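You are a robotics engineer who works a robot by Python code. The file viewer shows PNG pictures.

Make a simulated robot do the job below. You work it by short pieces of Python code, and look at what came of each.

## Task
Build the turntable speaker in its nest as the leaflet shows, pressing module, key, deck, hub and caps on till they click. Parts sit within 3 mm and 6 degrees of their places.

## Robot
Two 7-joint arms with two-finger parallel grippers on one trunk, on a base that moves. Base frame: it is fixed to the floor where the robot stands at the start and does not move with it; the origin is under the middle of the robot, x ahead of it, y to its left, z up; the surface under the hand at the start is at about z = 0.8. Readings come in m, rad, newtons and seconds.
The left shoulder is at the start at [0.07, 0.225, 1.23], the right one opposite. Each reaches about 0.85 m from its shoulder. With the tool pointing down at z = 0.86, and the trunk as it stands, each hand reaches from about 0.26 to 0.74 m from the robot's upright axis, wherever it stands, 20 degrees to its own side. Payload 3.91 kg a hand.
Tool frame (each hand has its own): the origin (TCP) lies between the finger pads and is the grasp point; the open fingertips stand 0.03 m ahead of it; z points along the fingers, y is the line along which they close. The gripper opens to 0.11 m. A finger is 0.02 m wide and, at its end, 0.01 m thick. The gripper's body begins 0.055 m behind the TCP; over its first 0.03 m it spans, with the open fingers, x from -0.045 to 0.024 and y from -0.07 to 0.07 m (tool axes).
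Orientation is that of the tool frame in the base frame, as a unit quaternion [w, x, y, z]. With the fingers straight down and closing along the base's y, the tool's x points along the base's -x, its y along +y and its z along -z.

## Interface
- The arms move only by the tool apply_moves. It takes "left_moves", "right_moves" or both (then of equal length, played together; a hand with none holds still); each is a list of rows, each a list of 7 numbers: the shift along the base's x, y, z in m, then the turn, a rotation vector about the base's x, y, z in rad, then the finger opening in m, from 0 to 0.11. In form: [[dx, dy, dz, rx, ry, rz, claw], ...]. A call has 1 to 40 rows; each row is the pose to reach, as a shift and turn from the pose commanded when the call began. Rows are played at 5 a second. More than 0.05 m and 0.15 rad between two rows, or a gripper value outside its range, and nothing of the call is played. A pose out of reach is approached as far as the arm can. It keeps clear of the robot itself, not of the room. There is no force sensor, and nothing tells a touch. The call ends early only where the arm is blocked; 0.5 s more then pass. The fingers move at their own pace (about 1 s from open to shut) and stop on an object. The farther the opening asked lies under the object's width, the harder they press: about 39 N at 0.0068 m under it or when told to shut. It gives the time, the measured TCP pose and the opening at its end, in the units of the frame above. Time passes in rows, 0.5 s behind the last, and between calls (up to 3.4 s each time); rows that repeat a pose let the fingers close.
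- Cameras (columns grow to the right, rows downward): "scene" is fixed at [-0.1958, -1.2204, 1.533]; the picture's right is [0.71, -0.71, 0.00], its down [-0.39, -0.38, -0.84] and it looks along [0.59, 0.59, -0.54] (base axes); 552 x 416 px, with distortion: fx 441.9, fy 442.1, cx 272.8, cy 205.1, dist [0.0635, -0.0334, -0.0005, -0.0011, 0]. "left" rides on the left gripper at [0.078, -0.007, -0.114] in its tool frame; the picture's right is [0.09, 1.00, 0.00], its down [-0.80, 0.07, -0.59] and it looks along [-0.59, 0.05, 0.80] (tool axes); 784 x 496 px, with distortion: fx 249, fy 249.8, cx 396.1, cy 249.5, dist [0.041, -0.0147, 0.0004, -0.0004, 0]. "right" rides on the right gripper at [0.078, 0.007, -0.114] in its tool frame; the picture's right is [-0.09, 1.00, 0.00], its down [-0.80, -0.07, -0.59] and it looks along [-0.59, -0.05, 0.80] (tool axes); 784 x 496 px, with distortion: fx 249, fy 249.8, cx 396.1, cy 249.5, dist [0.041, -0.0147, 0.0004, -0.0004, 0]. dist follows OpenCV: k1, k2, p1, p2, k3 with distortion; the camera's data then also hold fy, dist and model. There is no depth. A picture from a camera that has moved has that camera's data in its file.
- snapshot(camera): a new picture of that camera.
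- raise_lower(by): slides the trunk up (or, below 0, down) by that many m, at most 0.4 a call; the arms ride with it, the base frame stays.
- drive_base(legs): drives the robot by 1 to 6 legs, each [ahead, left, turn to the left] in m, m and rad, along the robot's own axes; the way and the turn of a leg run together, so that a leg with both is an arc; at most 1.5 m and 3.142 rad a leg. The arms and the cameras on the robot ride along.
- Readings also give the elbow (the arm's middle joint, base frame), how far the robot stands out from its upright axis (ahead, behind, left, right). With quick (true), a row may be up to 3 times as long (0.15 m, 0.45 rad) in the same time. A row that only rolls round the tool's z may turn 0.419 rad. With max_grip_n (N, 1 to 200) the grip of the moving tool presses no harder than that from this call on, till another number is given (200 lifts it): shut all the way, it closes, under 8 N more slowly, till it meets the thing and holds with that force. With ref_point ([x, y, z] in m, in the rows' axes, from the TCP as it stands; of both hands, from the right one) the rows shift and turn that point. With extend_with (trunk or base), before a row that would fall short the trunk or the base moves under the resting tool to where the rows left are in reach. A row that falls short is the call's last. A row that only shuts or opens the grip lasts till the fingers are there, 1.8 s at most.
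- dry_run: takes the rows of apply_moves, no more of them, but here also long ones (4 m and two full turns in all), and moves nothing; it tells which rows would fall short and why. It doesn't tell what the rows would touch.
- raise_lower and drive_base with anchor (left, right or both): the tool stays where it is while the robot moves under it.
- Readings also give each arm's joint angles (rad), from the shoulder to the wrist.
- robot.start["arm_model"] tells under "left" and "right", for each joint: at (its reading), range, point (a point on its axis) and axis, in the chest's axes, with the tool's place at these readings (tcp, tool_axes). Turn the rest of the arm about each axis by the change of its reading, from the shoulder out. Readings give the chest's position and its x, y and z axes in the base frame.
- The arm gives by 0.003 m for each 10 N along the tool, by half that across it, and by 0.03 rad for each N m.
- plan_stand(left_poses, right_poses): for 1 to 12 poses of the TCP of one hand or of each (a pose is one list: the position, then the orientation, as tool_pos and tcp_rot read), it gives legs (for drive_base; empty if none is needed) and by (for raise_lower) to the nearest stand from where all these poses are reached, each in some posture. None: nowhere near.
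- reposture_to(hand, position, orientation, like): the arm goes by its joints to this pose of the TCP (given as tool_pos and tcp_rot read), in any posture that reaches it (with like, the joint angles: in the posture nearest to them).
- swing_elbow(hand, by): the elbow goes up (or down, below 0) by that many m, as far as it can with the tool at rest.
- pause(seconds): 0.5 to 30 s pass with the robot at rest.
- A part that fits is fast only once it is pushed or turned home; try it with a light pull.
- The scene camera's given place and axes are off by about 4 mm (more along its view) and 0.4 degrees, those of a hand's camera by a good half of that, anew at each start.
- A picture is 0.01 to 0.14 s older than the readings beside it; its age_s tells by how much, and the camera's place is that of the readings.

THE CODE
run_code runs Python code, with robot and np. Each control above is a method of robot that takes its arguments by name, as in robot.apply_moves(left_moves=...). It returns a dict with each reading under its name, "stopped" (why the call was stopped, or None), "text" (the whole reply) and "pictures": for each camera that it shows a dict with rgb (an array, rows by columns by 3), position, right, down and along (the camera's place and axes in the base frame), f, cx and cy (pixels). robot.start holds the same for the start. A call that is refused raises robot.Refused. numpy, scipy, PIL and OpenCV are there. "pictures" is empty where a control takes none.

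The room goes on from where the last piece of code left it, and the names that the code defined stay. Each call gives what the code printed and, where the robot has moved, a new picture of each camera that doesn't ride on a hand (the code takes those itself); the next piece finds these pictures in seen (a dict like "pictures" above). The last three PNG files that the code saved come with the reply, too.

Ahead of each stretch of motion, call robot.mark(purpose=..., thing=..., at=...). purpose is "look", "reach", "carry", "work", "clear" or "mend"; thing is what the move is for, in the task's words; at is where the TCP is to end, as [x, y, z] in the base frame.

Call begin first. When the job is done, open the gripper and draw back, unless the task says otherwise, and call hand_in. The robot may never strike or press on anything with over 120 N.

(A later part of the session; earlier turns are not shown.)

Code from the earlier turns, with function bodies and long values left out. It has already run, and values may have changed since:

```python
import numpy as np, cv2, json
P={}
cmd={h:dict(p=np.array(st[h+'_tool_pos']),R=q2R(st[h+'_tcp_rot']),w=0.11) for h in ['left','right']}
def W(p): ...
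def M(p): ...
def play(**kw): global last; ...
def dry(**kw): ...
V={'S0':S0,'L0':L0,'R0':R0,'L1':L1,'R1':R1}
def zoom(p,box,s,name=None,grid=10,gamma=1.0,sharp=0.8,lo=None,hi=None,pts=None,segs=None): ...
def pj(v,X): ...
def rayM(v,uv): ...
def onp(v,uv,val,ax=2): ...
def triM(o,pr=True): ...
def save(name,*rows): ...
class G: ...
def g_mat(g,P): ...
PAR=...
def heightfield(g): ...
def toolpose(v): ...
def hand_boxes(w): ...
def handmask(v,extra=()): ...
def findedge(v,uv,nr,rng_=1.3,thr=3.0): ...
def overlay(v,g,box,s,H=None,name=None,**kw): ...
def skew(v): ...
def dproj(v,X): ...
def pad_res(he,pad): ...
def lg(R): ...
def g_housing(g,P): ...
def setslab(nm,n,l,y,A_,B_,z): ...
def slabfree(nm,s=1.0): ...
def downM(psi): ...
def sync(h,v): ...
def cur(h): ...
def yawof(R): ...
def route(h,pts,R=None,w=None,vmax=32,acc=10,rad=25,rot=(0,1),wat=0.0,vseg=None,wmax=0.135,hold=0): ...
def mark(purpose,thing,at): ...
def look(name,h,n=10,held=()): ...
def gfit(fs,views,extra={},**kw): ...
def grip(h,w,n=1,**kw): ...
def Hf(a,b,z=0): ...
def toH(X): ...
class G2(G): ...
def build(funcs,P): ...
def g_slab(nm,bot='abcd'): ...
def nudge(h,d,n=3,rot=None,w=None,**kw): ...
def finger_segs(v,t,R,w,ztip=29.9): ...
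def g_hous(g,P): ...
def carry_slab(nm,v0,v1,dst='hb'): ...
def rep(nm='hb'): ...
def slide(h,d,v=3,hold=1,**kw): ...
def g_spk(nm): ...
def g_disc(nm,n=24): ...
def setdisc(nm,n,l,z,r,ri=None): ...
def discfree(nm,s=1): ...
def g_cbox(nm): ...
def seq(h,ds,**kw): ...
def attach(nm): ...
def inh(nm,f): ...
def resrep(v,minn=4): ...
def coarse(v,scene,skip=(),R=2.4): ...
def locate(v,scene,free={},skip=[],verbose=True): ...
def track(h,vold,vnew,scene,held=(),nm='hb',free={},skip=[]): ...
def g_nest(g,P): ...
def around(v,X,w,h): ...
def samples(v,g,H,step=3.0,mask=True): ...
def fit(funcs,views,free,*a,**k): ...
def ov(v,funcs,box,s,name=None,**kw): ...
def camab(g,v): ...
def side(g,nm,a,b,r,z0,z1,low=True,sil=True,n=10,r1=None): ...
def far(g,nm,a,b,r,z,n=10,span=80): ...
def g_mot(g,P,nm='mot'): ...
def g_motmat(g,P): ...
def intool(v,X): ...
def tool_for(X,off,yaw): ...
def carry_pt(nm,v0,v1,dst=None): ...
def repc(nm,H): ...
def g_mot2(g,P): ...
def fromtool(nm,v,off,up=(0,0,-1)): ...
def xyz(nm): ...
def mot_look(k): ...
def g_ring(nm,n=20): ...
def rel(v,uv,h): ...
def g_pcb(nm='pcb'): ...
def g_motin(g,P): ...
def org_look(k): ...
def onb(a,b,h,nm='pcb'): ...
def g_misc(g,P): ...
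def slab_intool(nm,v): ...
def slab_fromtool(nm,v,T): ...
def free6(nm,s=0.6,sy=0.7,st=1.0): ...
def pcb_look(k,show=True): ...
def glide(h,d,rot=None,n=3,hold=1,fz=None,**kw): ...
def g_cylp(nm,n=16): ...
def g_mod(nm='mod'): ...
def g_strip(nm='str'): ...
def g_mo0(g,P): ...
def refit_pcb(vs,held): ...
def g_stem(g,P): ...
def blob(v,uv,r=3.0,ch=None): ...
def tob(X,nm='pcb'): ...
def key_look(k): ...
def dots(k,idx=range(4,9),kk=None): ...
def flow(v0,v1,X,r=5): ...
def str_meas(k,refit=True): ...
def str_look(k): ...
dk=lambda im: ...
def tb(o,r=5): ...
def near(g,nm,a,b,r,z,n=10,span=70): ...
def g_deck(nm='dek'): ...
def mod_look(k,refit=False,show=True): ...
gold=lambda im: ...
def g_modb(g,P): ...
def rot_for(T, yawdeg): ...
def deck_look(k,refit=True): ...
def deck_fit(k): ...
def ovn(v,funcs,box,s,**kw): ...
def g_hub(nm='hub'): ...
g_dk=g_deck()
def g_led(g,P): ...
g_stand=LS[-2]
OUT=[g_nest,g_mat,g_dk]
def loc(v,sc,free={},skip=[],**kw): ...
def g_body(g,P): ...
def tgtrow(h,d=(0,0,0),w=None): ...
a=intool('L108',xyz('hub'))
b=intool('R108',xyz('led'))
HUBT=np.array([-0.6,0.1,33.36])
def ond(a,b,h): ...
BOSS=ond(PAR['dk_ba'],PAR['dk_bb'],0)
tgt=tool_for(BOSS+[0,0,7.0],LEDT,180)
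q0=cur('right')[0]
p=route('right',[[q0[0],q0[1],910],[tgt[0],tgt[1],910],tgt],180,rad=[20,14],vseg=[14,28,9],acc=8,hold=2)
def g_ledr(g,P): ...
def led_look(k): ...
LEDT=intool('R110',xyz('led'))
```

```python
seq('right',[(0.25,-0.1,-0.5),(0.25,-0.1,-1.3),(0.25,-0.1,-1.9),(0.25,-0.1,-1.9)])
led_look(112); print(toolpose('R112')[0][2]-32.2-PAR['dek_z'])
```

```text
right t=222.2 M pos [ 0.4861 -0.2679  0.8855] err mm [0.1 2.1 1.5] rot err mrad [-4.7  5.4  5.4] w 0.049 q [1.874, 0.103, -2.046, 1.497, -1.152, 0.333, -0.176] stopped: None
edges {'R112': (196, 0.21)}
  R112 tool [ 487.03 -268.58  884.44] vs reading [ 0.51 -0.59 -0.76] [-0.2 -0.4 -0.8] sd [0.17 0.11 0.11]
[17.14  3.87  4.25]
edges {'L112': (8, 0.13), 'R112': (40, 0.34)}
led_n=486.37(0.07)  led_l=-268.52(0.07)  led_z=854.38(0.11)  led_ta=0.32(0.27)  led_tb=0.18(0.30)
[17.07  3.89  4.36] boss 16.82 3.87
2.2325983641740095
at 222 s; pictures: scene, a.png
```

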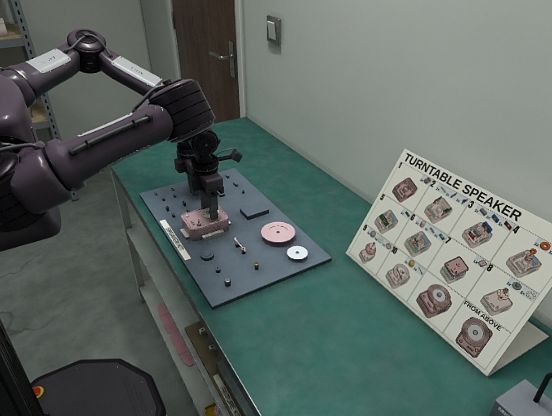

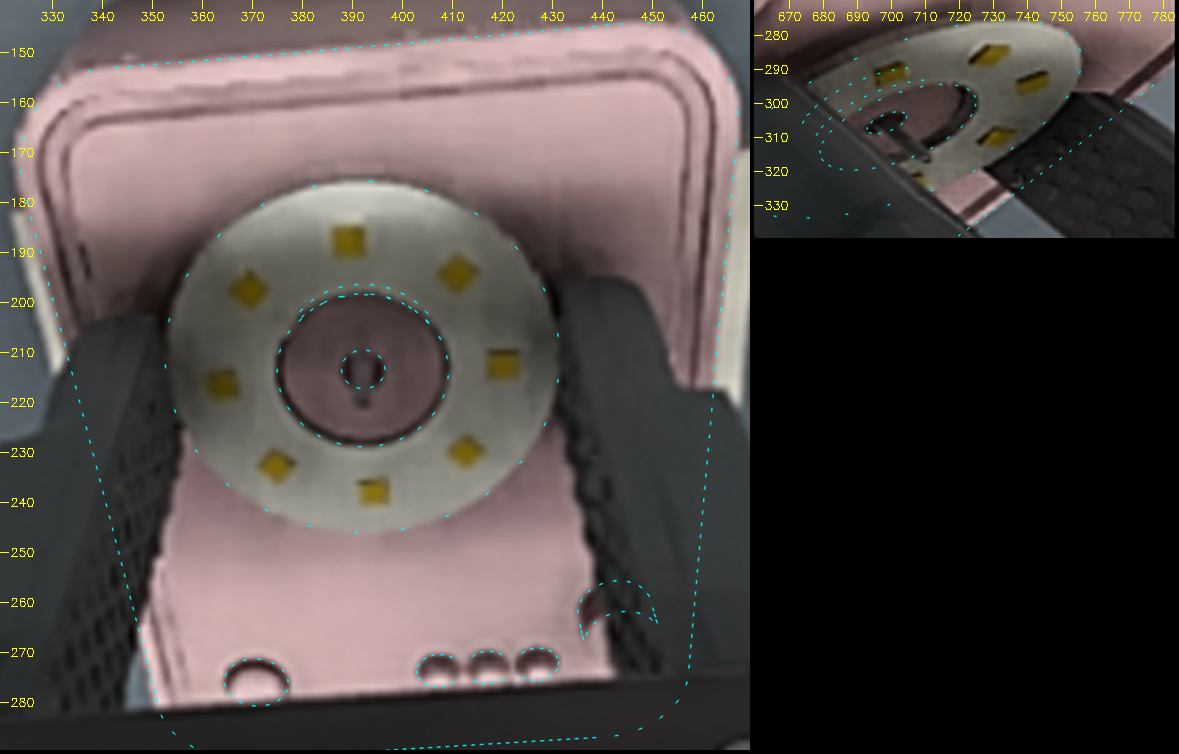

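```python
seq('right',[(-0.35,0,0),(-0.35,0,-0.4),(-0.35,0,-0.7),(-0.35,0,-0.7)])
led_look(113); print(toolpose('R113')[0][2]-32.2-PAR['dek_z'])
```

```text
right t=223.1 M pos [ 0.4865 -0.2681  0.8848] err mm [0.8 1.9 1.5] rot err mrad [-4.7  5.4  5.4] w 0.049 q [1.874, 0.101, -2.046, 1.497, -1.152, 0.333, -0.176] stopped: None
edges {'R113': (194, 0.2)}
  R113 tool [ 486.65 -268.14  883.76] vs reading [ 0.09  0.18 -0.22] [ 0.1 -0.6 -0.3] sd [0.17 0.11 0.1 ]
[16.74  4.31  3.57]
edges {'L113': (8, 0.15), 'R113': (40, 0.39)}
led_n=485.93(0.07)  led_l=-268.07(0.07)  led_z=853.58(0.11)  led_ta=0.19(0.27)  led_tb=0.17(0.31)
[16.62  4.33  3.57] boss 16.82 3.87
1.5522713029386068
at 223 s; pictures: scene, a.png
```

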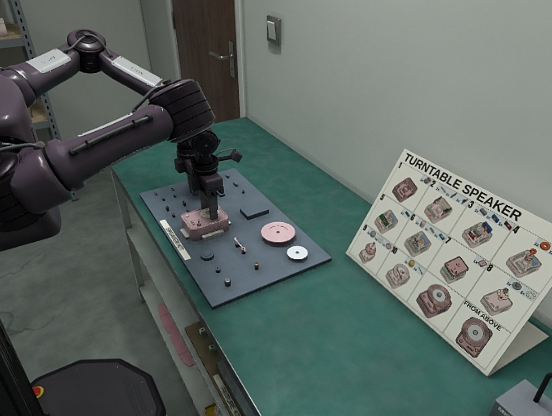

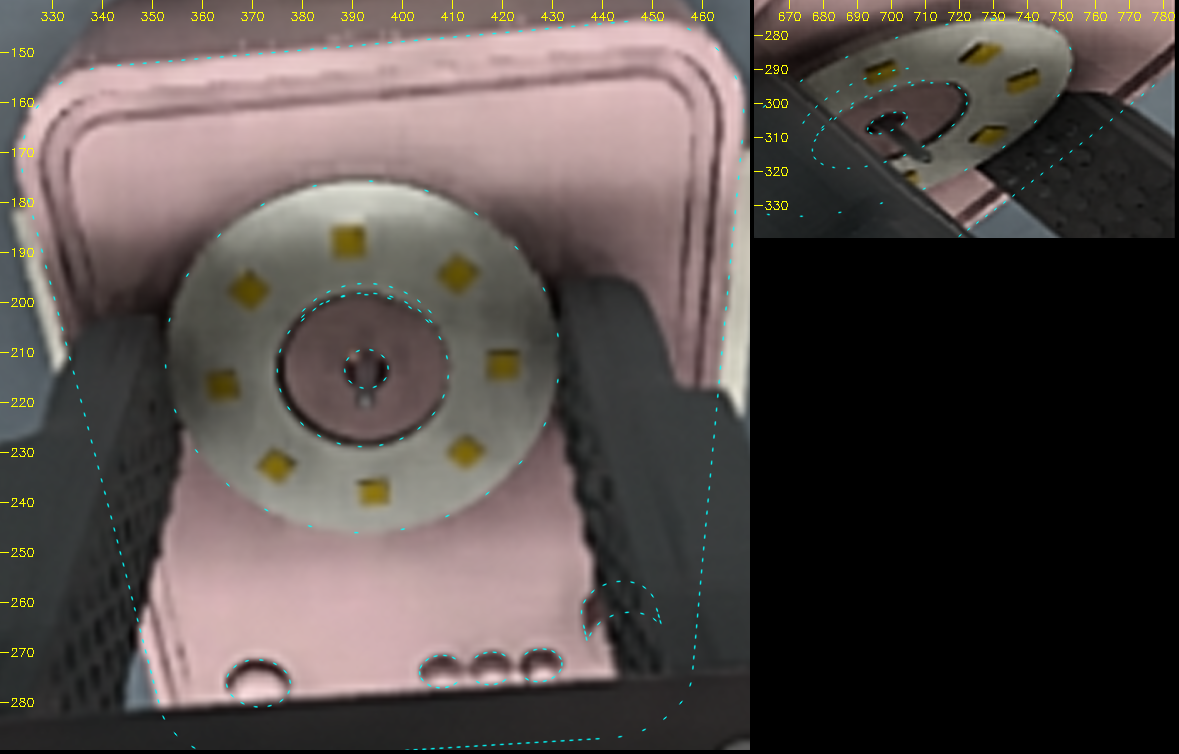

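```python
mark('clear','LED ring',[486.5,-268.3,905])
nudge('right',[0,-0.25,-0.2],1)
grip('right',58)
look('R114','right'); loc('R114',OUT+[g_stand]); look('L114','left'); loc('L114',OUT+[g_stand],verbose=False)
PAR.update(led_z=PAR['dek_z']+1.8,led_ta=0,led_tb=0,led_n=BOSS[0],led_l=BOSS[1])
fit([g_led],['L114','R114'],{'led_n':0.5,'led_l':0.5,'led_z':0.8,'led_ta':1,'led_tb':1},pose_free=[],occl=False,rngs=(1.8,1.3,1)); print(np.round(tob(xyz('led'),'dek'),2))
save('a.png',[ovn('R114',[g_led,g_dk],(320,140,470,290),5),ovn('L114',[g_led,g_dk],(660,270,784,340),3.4)])
Xp=[620.8,-407.6,826]
save('b.png',[zoom(V['L94'],(515,135,784,290),4.3,gamma=1.4)])
save('c.png',[zoom(V['L51'],(610,50,784,265),5,gamma=1.2)])
```

```text
right t=223.4 M pos [ 0.4865 -0.2681  0.8848] err mm [0.8 2.1 1.7] rot err mrad [-4.7  5.4  5.4] w 0.049 q [1.874, 0.101, -2.046, 1.497, -1.152, 0.333, -0.176] stopped: None
right t=224.2 M pos [ 0.4859 -0.2684  0.883 ] err mm [ 0.2  1.9 -0.1] rot err mrad [3.7 2.5 5.4] w 0.0577 q [1.873, 0.112, -2.046, 1.508, -1.145, 0.325, -0.175] stopped: None
edges {'R114': (230, 0.24)}
  R114 tool [ 486.57 -269.14  883.08] vs reading [ 0.47 -0.65 -0.13] [-0.8 -0.3 -0.4] sd [0.16 0.1  0.1 ]
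edges {'L114': (8, 0.1), 'R114': (48, 0.49)}
led_n=486.02(0.07)  led_l=-268.93(0.06)  led_z=851.50(0.11)  led_ta=0.47(0.28)  led_tb=-0.02(0.30)
[16.72  3.47  1.48]
at 224 s; pictures: scene, a.png, b.png, c.png
```

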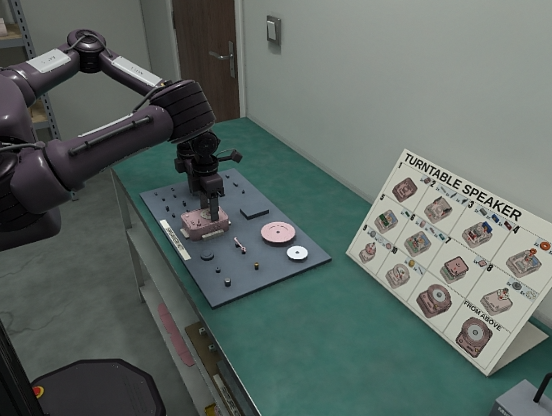

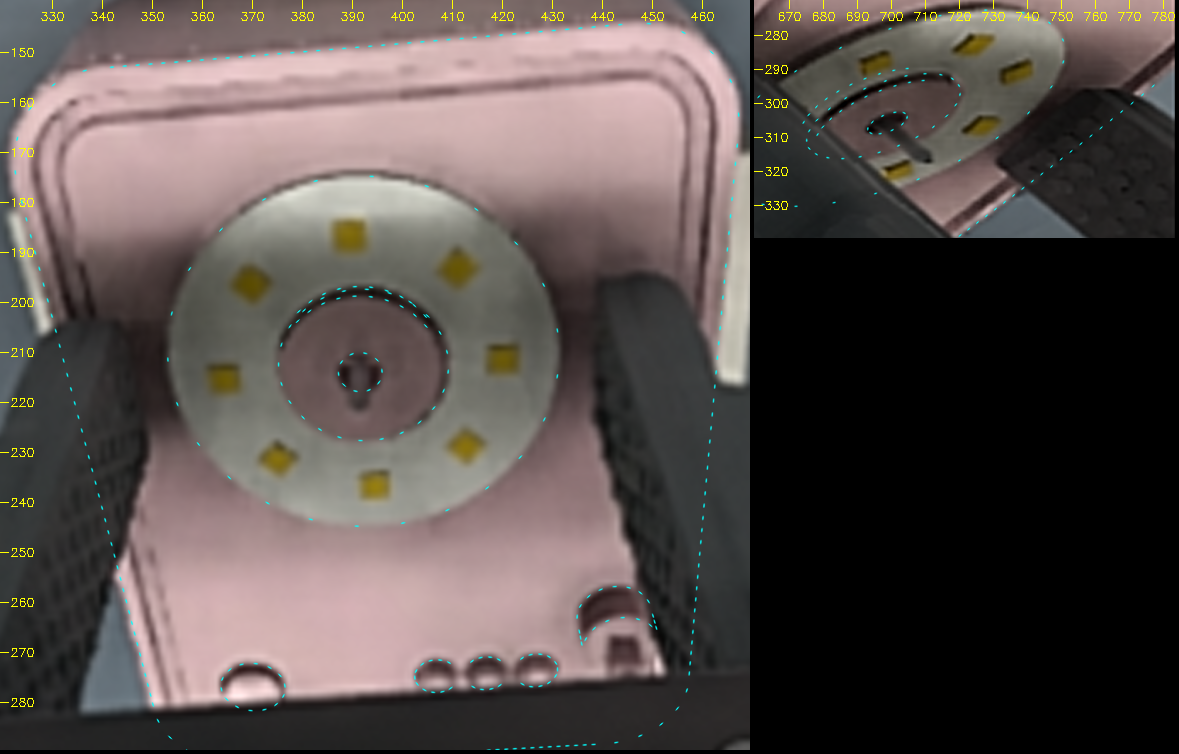

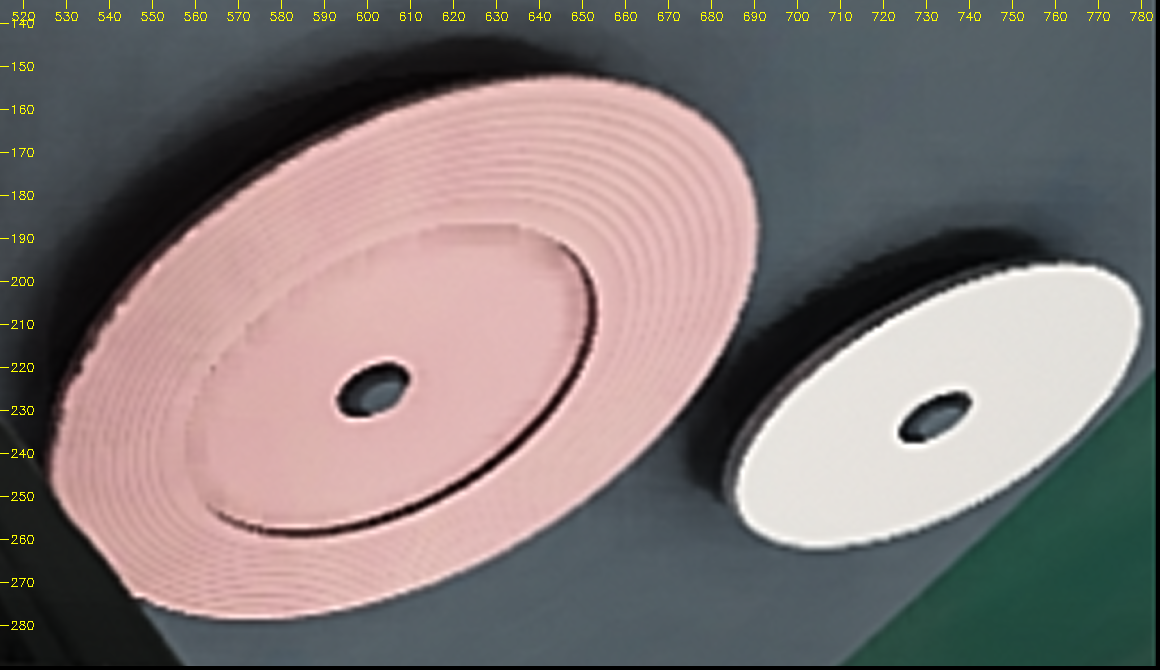

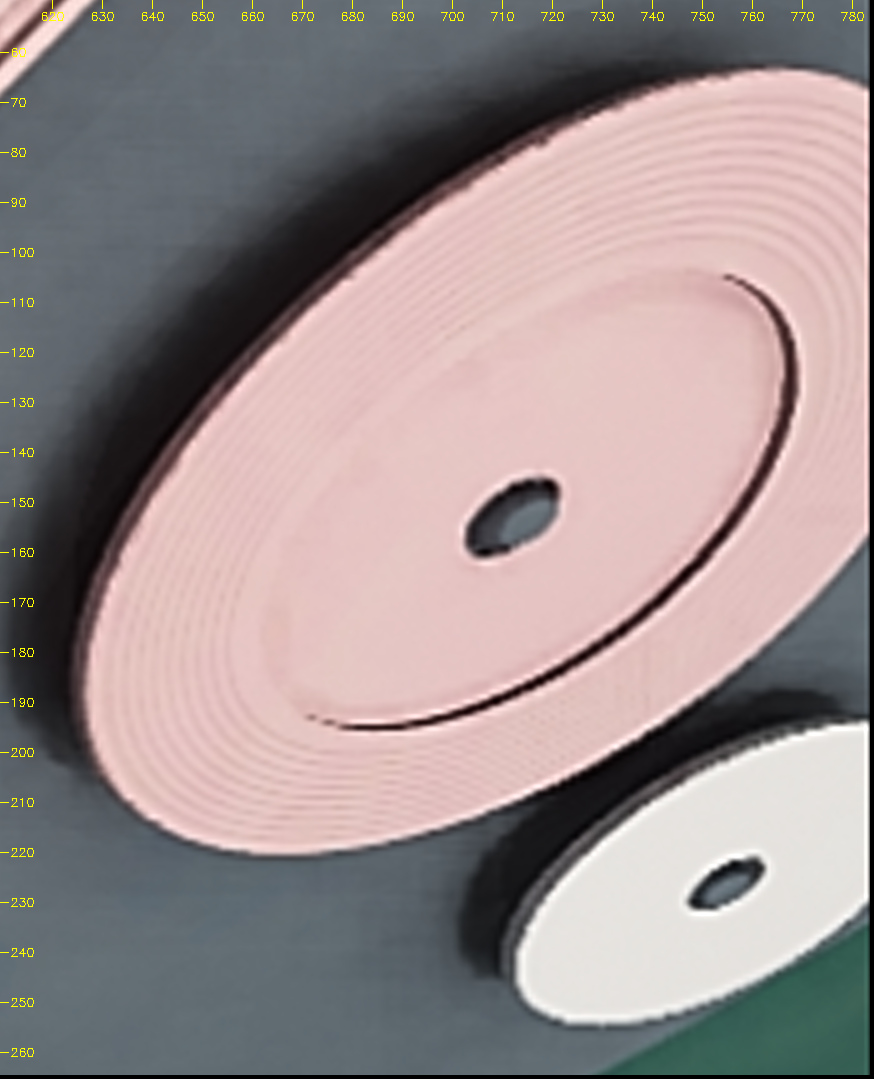

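```python
print(triM({'L94':(601.7,225.3),'L51':(712,153)}),triM({'L94':(732,231.5),'L51':(755,226.3)}))
def g_plat(nm='pla'):
    def f(g,P):
        z=P[nm+'_z']; g.frame(P[nm+'_n'],P[nm+'_l'],0,P.get(nm+'_ta',0),P.get(nm+'_tb',0),z)
        g.arc(nm+'_out',0,0,z,P['pl_r'],n=40); g.sol.append((nm,g.circ(0,0,P['pl_r'],z-P['pl_d']-1),None))
        g.arc(nm+'_hole',0,0,z-P['pl_d'],P['pl_ri'],n=12); far(g,nm+'_rec',0,0,P['pl_rr'],z,n=12,span=50); far(g,nm+'_recb',0,0,P['pl_rr'],z-P['pl_d'],n=12,span=50)
    return f
PAR.update(pla_n=620.8,pla_l=-407.6,pla_z=826,pl_r=46.5,pl_ri=4.4,pl_d=1.5,pl_rr=26)
setdisc('lab',620,-505,824,25.5,4.4); PAR['lab_H']=2
for z in (824,825,826,827): print(z,onp('L94',(691,190),z),onp('L94',(645,152),z),onp('L94',(575,278.5),z),onp('L51',(665,220.7),z),onp('L51',(765,63),z))
```

```text
[ 621.2 -407.7  825.8] {'L94': [-0.2, -0.1], 'L51': [0.2, 0.2]}
[ 621.3 -501.4  821.5] {'L94': [-0.3, -0.1], 'L51': [0.2, 0.2]}
[ 621.16307086 -407.72706653  825.84145114] [ 621.34299766 -501.40032819  821.53265009]
824 [ 647.58 -448.19  824.  ] [ 666.18 -406.7   824.  ] [ 573.18 -416.35  824.  ] [ 583.86 -437.52  824.  ] [ 658.34 -381.01  824.  ]
825 [ 647.91 -446.94  825.  ] [ 666.38 -405.73  825.  ] [ 574.03 -415.31  825.  ] [ 583.64 -436.2   825.  ] [ 657.65 -380.04  825.  ]
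826 [ 648.24 -445.68  826.  ] [ 666.58 -404.77  826.  ] [ 574.88 -414.28  826.  ] [ 583.42 -434.88  826.  ] [ 656.97 -379.07  826.  ]
827 [ 648.57 -444.43  827.  ] [ 666.78 -403.8   827.  ] [ 575.73 -413.25  827.  ] [ 583.2  -433.57  827.  ] [ 656.28 -378.11  827.  ]
at 224 s; pictures: none, as the robot has not moved
```

```python
PAR.update(pla_n=621.2,pla_l=-407.5,pla_z=826.8,pl_r=45.8,pl_d=1.2,pl_rr=26.2); setdisc('lab',621.3,-501.4,821.6,25.5,4.4)
def g_lab(g,P): g_disc('lab')(g,P)
vs=['L94','L51','L49','L69','L95']
fit([g_plat(),g_lab],vs,dict({k:1 for k in ['pla_n','pla_l','pla_z','pl_r','pl_ri','pl_d','pl_rr']},**discfree('lab')),pose_free=[],rngs=(3,2,1.4,1,1),occl=False)
def g_sides(g,P):
    g.frame(P['pla_n'],P['pla_l'],0); near(g,'pls',0,0,P['pl_r'],P['pla_z']-P['pl_t'],span=35,n=14)
    g.frame(P['lab_n'],P['lab_l'],0); near(g,'lbs',0,0,P['lab_r'],P['lab_z']-P['lab_H'],span=35,n=10)
PAR.update(pl_t=2.2,lab_H=2.0)
fit([g_sides],vs,{'pl_t':1,'lab_H':1},pose_free=[],rngs=(1.5,1,1),occl=False)
save('a.png',[ovn('L94',[g_plat(),g_lab,g_sides],(515,135,784,290),4.3,gamma=0.7)],[ovn('L51',[g_plat(),g_lab,g_sides],(615,120,784,260),4,gamma=0.6)])
def g_shaft(g,P):
    g.frame(P['sh_n'],P['sh_l'],0); side(g,'shaft',0,0,P['mot_rs'],853.2,P['sh_z']-0.6,low=False); far(g,'tip',0,0,P['mot_rs']*0.8,P['sh_z']-0.1,n=3,span=40)
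PAR.update(sh_n=485.8,sh_l=-268.7,sh_z=859.3)
fit([g_shaft],['R107','R109','L107','L108','L114','L106','R114'],{'sh_n':0.6,'sh_l':0.6,'sh_z':0.6},pose_free=[],rngs=(1.5,1,1),occl=False); print(np.round(tob(xyz('sh'),'dek'),2))
save('b.png',[ovn(v,[g_shaft],around(v,xyz('sh')-[0,0,3],36,30),10) for v in ['R107','L114','R114']])
```

```text
edges {'L94': (114, 0.35), 'L51': (104, 0.35), 'L49': (110, 0.35), 'L69': (45, 0.52), 'L95': (113, 0.37)}
pla_n=621.10(0.03)  pla_l=-407.60(0.06)  pla_z=827.00(0.06)  pl_r=45.71(0.02)  pl_ri=4.47(0.05)  pl_d=0.33(0.04)  pl_rr=25.77(0.05)  lab_n=621.17(0.03)  lab_l=-501.52(0.11)  lab_z=821.54(0.07)  lab_r=26.24(0.04)  lab_ri=4.57(0.03)
edges {'L94': (24, 0.2), 'L51': (24, 0.19), 'L49': (24, 0.2), 'L69': (14, 0.28), 'L95': (24, 0.3)}
pl_t=2.52(0.04)  lab_H=2.46(0.05)
edges {'R107': (10, 0.09), 'R109': (10, 0.22), 'L106': (5, 1.08), 'R114': (5, 1.18)}
sh_n=485.72(0.04)  sh_l=-268.42(0.12)  sh_z=859.06(0.12)
[16.42  3.98  9.05]
at 224 s; pictures: a.png, b.png
```

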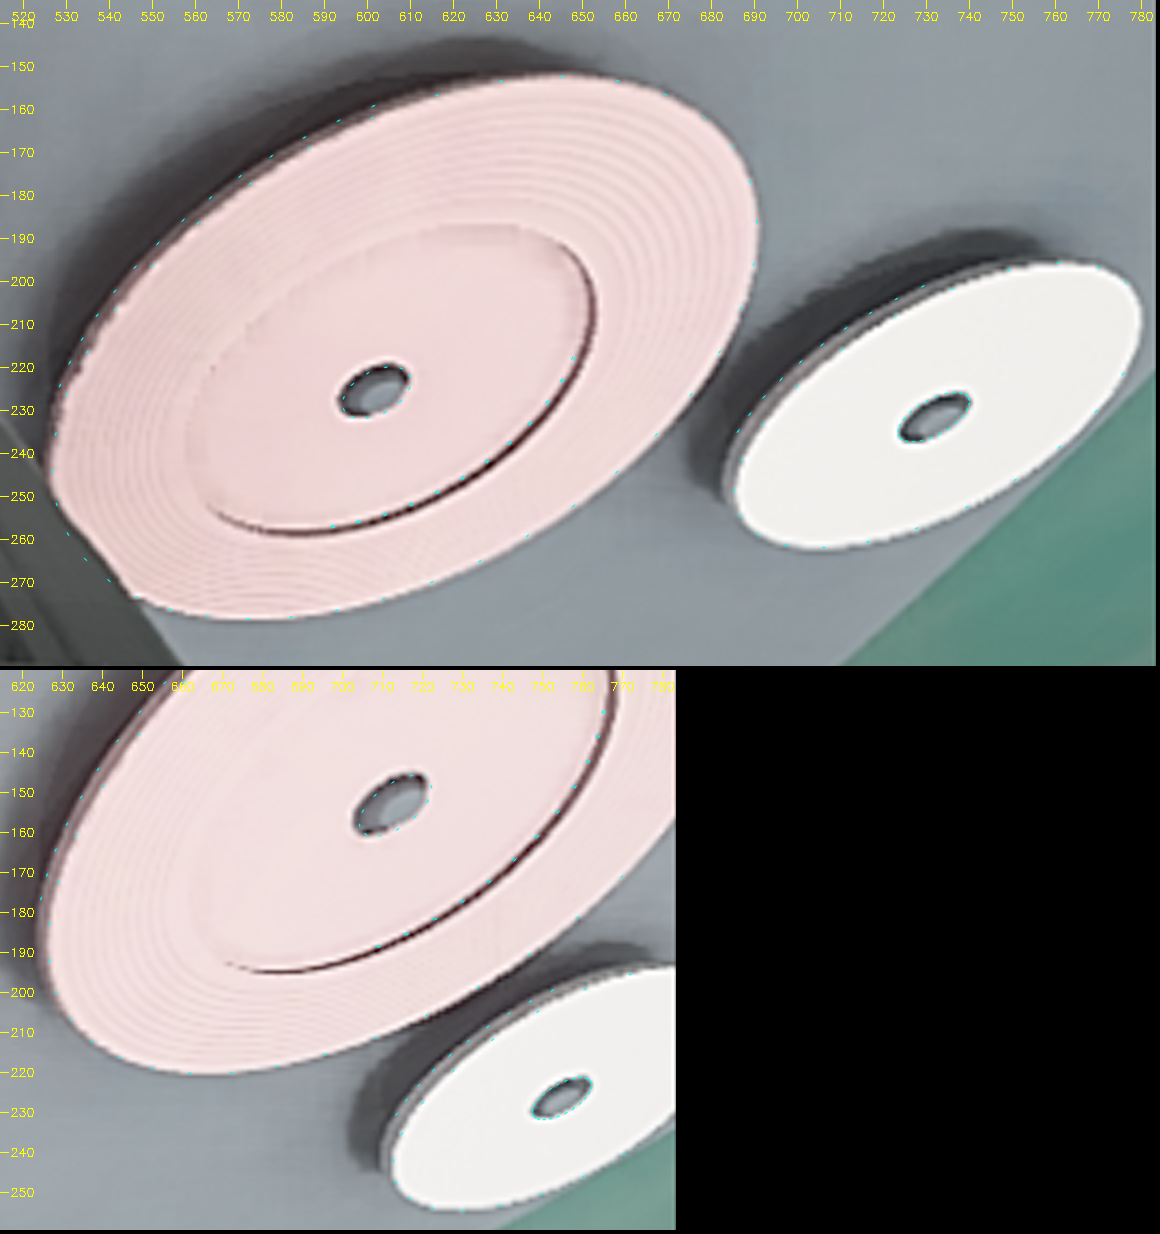

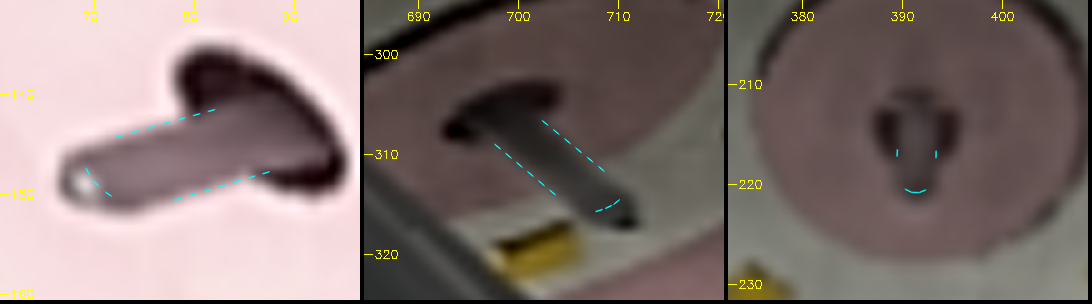

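```python
LED1={k:PAR[k] for k in PAR if k.startswith('led_')}
sync('right','R114'); q0=cur('right')[0]
tr=xyz('pla')+[0,0,-2.2+32.2]
pr=route('right',[[q0[0],q0[1],903],[tr[0],tr[1],890],tr],180,w=104,wat=0.12,rad=[8,22],vseg=[12,32,10],hold=2)
p0=cur('left')[0]; tl=tool_for([PAR['sh_n'],PAR['sh_l'],863.3+1.8],HUBT,180)
pl=route('left',[[p0[0],p0[1],905],[tl[0],tl[1],906],tl],180,rad=[26,5],vseg=[13,28,6],acc=8,hold=2)
st=lambda h:(cmd[h]['p'],cmd[h]['R'],cmd[h]['w'])
pl=[st('left')]*2+pl
n=max(len(pl),len(pr)); pl=pl+[pl[-1]]*(n-len(pl)); pr=pr+[pr[-1]]*(n-len(pr))
print(n,[(int(abs(M(a[0]-b[0])[0])*1000),int(abs(M(a[0]-b[0])[1])*1000)) for a,b in zip(pl,pr)]); dry(left=pl,right=pr)
```

```text
18 [(24, 182), (22, 184), (7, 200), (13, 220), (34, 242), (55, 263), (77, 276), (100, 274), (116, 260), (121, 236), (125, 209), (128, 183), (131, 161), (133, 145), (134, 139), (134, 139), (134, 139), (134, 139)]
every row is in reach
at 224 s; pictures: scene
```

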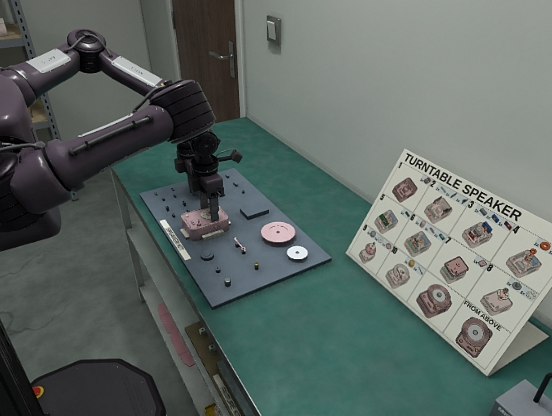

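```python
mark('carry','hub',tl-[0,0,10]); play(left=pl,right=pr)
look('L115','left',held=[(-11,10,-10.5,10.5,22,36)]); look('R115','right')
DS=OUT+[g_stand,g_led]
loc('L115',DS); V['L115']['held']=()
fromtool('hub','L115',HUBT); print(np.round(tob(xyz('hub'),'dek'),2),'shaft',np.round(tob(xyz('sh'),'dek'),2))
loc('R115',[g_mat,g_plat(),g_lab],skip=['pla_rec']); print(intool('R115',xyz('pla')))
save('a.png',[ov('L115',DS+[g_hub(),g_shaft],(340,150,450,260),7,gamma=0.7),zoom(V['L115'],(378,185,412,240),10,gamma=0.6,hi=160)])
save('b.png',[ov('R115',[g_mat,g_plat(),g_lab,g_dk,g_nest],(0,60,784,400),1.5)])
```

```text
left t=228.7 M pos [ 0.4846 -0.2698  0.8994] err mm [-1.8 -1.5  0.9] rot err mrad [ 3.7  2.5 -4.8] w 0.0069 q [1.833, 0.157, -1.941, 1.511, -1.258, 0.272, -0.232] stopped: None
right t=228.7 M pos [ 0.6208 -0.4068  0.8562] err mm [-0.3  0.8 -0.8] rot err mrad [-0.5  4.   1.4] w 0.1041 q [1.754, 0.169, -2.224, 0.979, -1.131, 0.487, -0.705] stopped: None
edges {'L115': (328, 0.22)}
  L115 tool [ 486.19 -269.63  899.36] vs reading [0.34 0.06 0.28] [-1.4 -1.8 -0.7] sd [0.14 0.09 0.1 ]
[16.25  2.72 15.99] shaft [16.42  3.98  9.05]
edges {'R115': (122, 0.29)}
  R115 tool [ 620.34 -407.51  856.86] vs reading [ 0.57 -0.38  0.17] [-1.6 -0.3  1.6] sd [0.16 0.15 0.13]
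[ 0.89  0.03 29.86]
at 229 s; pictures: scene, a.png, b.png
```

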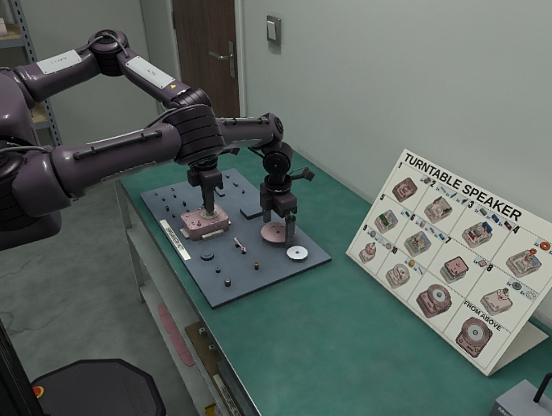

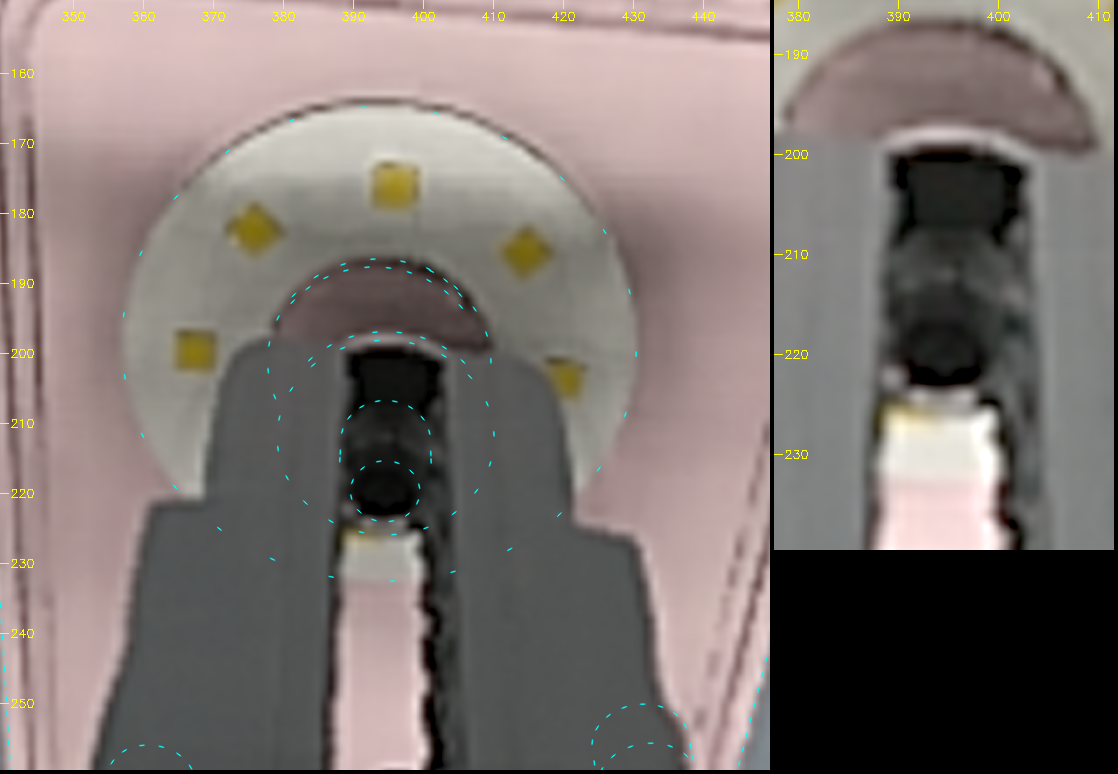

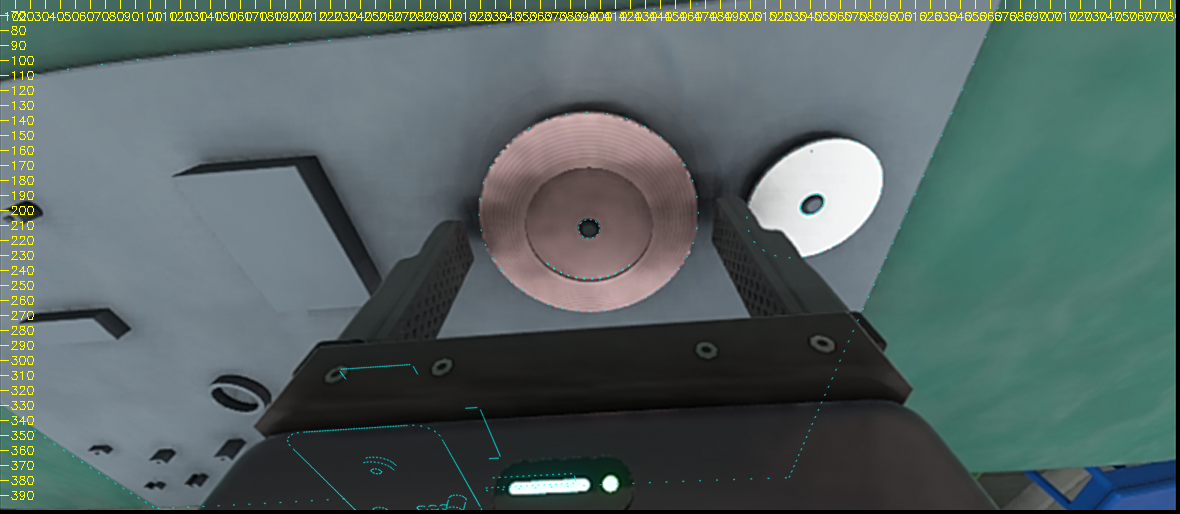

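```python
play(left=[tgtrow('left',(0.15,1.05,-2.2))]*4,right=[tgtrow('right',(0.5,0,-0.4))]*4)
def hub_look(k):
    L='L%d'%k
    look(L,'left',held=[(-11,10,-10.5,10.5,22,36)]); loc(L,DS); V[L]['held']=()
    fromtool('hub',L,HUBT); print(np.round(tob(xyz('hub'),'dek'),2),'shaft',np.round(tob(xyz('sh'),'dek'),2),'cmd',np.round(cur('left')[0],2))
    save('a.png',[ov(L,DS+[g_hub(),g_shaft],(350,160,440,250),7,gamma=0.7),zoom(V[L],(378,185,412,240),10,gamma=0.6,hi=160)])
hub_look(116)
look('R116','right'); loc('R116',[g_mat,g_plat(),g_lab],skip=['pla_rec']); print(intool('R116',xyz('pla')))
```

```text
left t=229.6 M pos [ 0.4859 -0.2684  0.8977] err mm [-0.5 -1.1  1.4] rot err mrad [ 1.7  2.2 -4.8] w 0.0069 q [1.829, 0.161, -1.943, 1.511, -1.255, 0.269, -0.236] stopped: None
right t=229.6 M pos [ 0.6208 -0.4063  0.8564] err mm [-0.8  1.3 -0.2] rot err mrad [-0.5  4.   1.4] w 0.1041 q [1.754, 0.169, -2.224, 0.979, -1.131, 0.487, -0.703] stopped: None
edges {'L116': (323, 0.21)}
  L116 tool [ 486.37 -268.22  896.94] vs reading [ 0.98  0.35 -0.14] [ 1.4 -1.5 -0.6] sd [0.14 0.09 0.1 ]
[16.44  4.12 13.57] shaft [16.42  3.98  9.05] cmd [ 486.47 -267.27  896.26]
edges {'R116': (123, 0.24)}
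  R116 tool [ 620.31 -407.12  857.14] vs reading [ 0.57 -0.39  0.16] [-1.7 -0.3  1.4] sd [0.16 0.15 0.13]
[ 0.91  0.42 30.13]
at 230 s; pictures: scene, a.png
```

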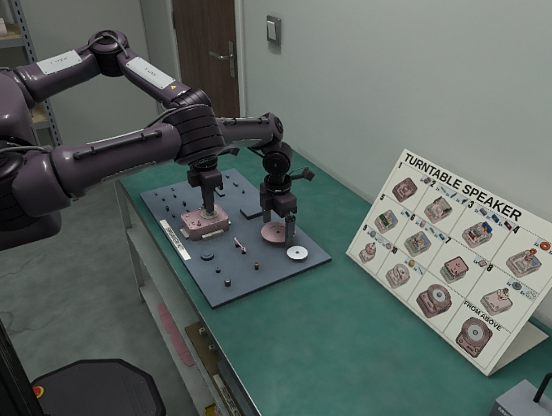

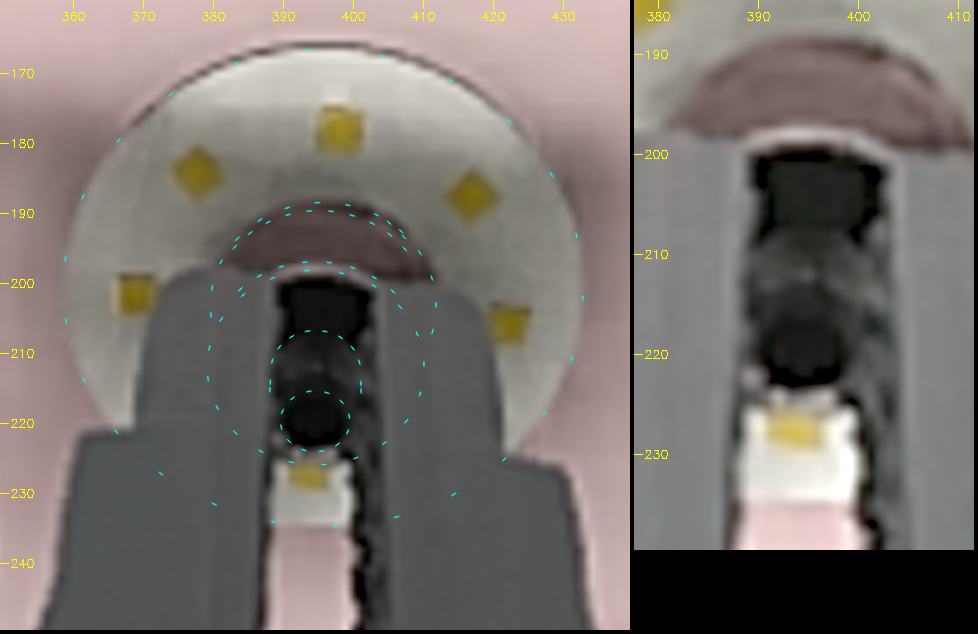

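```python
import inspect
print(cur('left')[0], cmd['left']['w'])
mark('carry','hub',(486.4,-268.2,888.4))
seq('left',[(0,0,-1.3),(0,0,-2.6),(0,0,-3.8),(0,0,-3.8)])
hub_look(117)
print(toolpose('L117')[0])
print(flow('L116','L117',xyz('hub')+np.array([6,0,0]),10) if False else '')
```

```text
[ 486.47462747 -267.26883069  896.26      ] 0.0
left t=230.5 M pos [ 0.4863 -0.2682  0.8922] err mm [-0.2 -0.9 -0.3] rot err mrad [ 3.7  2.5 -4.8] w 0.0069 q [1.82, 0.155, -1.948, 1.504, -1.25, 0.264, -0.236] stopped: None
edges {'L117': (298, 0.23)}
  L117 tool [ 486.64 -269.08  892.57] vs reading [ 0.12 -0.76 -0.05] [-0.2 -1.3 -0.7] sd [0.15 0.09 0.1 ]
[16.69  3.27  9.2 ] shaft [16.42  3.98  9.05] cmd [ 486.47 -267.27  892.46]
[ 486.64474776 -269.08388984  892.57197329]
at 231 s; pictures: scene, a.png
```

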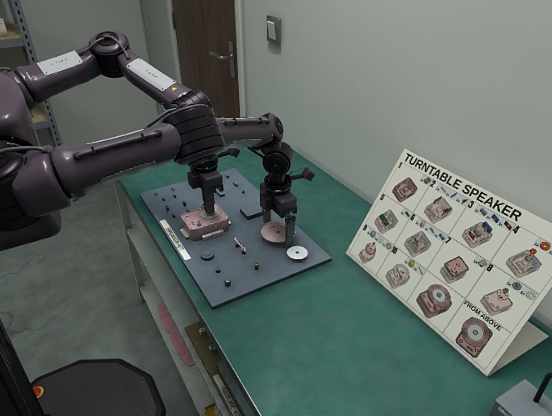

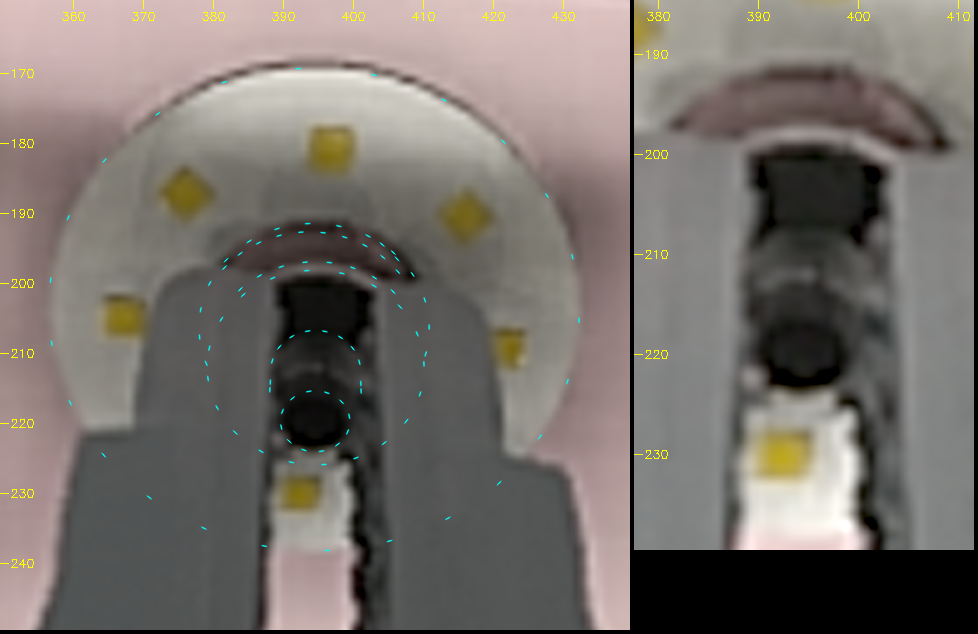

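```python
print({k:round(v,2) for k,v in P.items() if k.startswith(('mot_','hb_','sh_'))})
look('R117','right'); 
try: loc('R117',DS)
except Exception as e: print(e)
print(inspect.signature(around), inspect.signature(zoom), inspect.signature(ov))
c=pj('R117',xyz('hub')); print(c)
c=np.ravel(c); b=(int(c[0]-45),int(c[1]-35),int(c[0]+45),int(c[1]+35))
save('a.png',[ov('R117',DS+[g_hub(),g_shaft],b,8,gamma=0.7),zoom(V['L116'],(378,185,412,240),10,gamma=0.6,hi=160)])
```

```text
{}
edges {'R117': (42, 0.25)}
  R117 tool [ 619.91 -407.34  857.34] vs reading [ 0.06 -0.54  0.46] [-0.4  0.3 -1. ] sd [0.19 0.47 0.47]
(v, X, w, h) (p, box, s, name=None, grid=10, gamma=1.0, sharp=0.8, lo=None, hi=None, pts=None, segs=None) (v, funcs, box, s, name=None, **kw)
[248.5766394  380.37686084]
at 231 s; pictures: a.png
```

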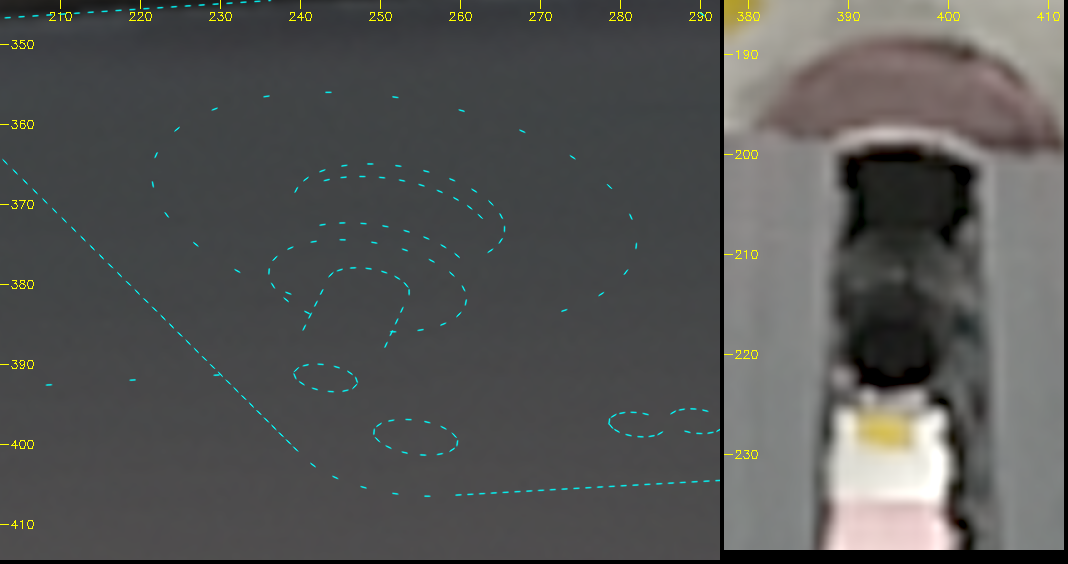

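```python
seq('left',[(-0.1,0.4,-1.4),(-0.2,0.6,-2.8),(-0.2,0.6,-4.0),(-0.2,0.6,-4.0)])
hub_look(118)
```

```text
left t=231.6 M pos [ 0.4847 -0.2672  0.8895] err mm [-1.6 -0.6  1. ] rot err mrad [ 4.   0.5 -4.8] w 0.0069 q [1.813, 0.157, -1.951, 1.508, -1.244, 0.257, -0.236] stopped: None
edges {'L118': (298, 0.2)}
  L118 tool [ 486.07 -268.26  889.36] vs reading [ 0.71 -0.93  0.22] [-0.4 -0.9 -0.2] sd [0.15 0.09 0.1 ]
[16.17  4.09  5.98] shaft [16.42  3.98  9.05] cmd [ 486.27 -266.67  888.46]
at 232 s; pictures: scene, a.png
```

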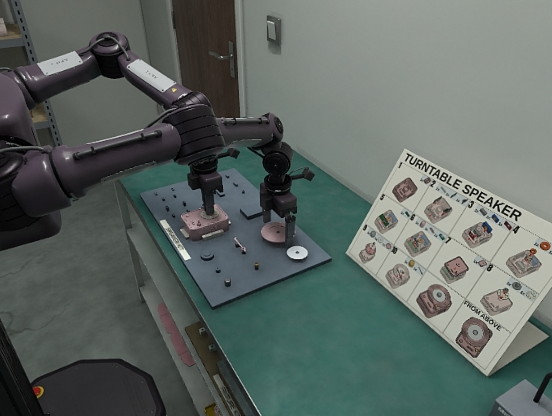

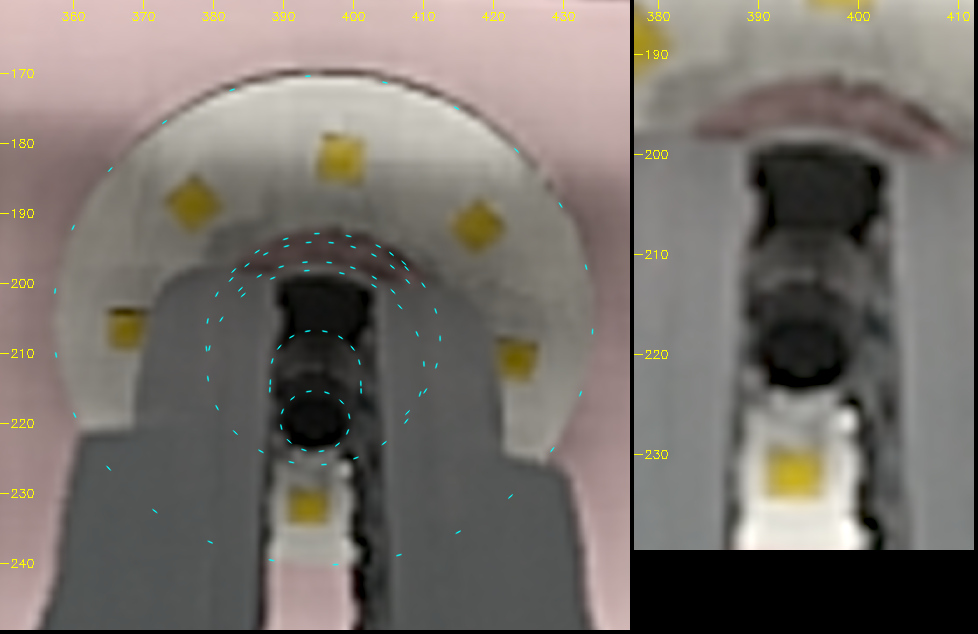

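```python
mark('work','hub',(486.4,-268.2,888.2))
seq('left',[(0.3,0,-1.4),(0.6,0,-2.8),(0.8,0,-4.0),(0.8,0,-4.0)])
hub_look(119)
```

```text
left t=232.4 M pos [ 0.4857 -0.2672  0.8877] err mm [-1.3 -0.5  3.2] rot err mrad [ 4.   0.5 -4.8] w 0.0069 q [1.81, 0.154, -1.953, 1.499, -1.243, 0.255, -0.239] stopped: None
edges {'L119': (292, 0.24)}
  L119 tool [ 486.69 -268.49  888.07] vs reading [ 0.81 -0.86 -0.05] [-1.  -2.4 -1.5] sd [0.15 0.09 0.1 ]
[16.8   3.88  4.7 ] shaft [16.42  3.98  9.05] cmd [ 487.07 -266.67  884.46]
at 234 s; pictures: scene, a.png
```

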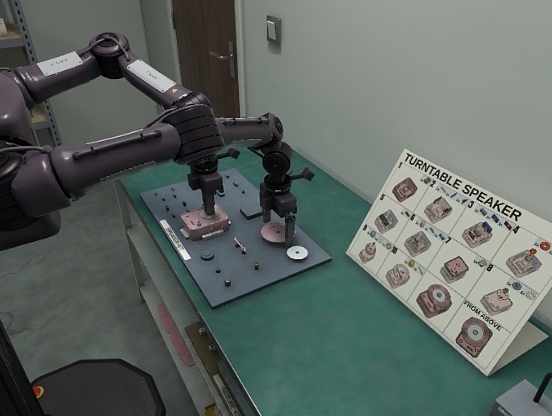

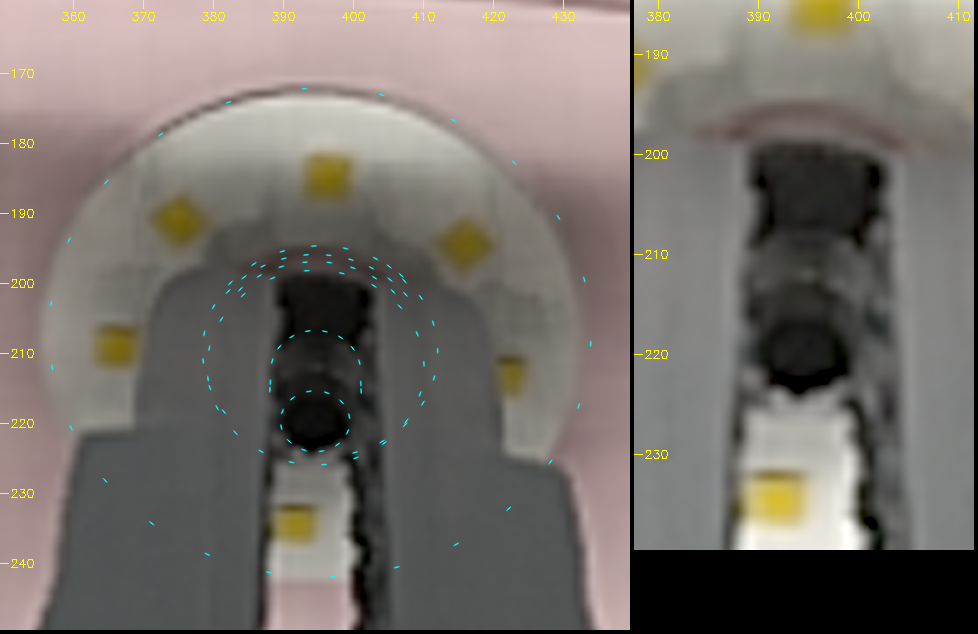

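```python
save('a.png',[ov('L119',DS+[g_hub()],(290,110,500,330),5,gamma=0.8)])
save('b.png',[ov('L118',DS+[g_hub()],(290,110,500,330),5,gamma=0.8)])
```

```text
at 234 s; pictures: a.png, b.png
```

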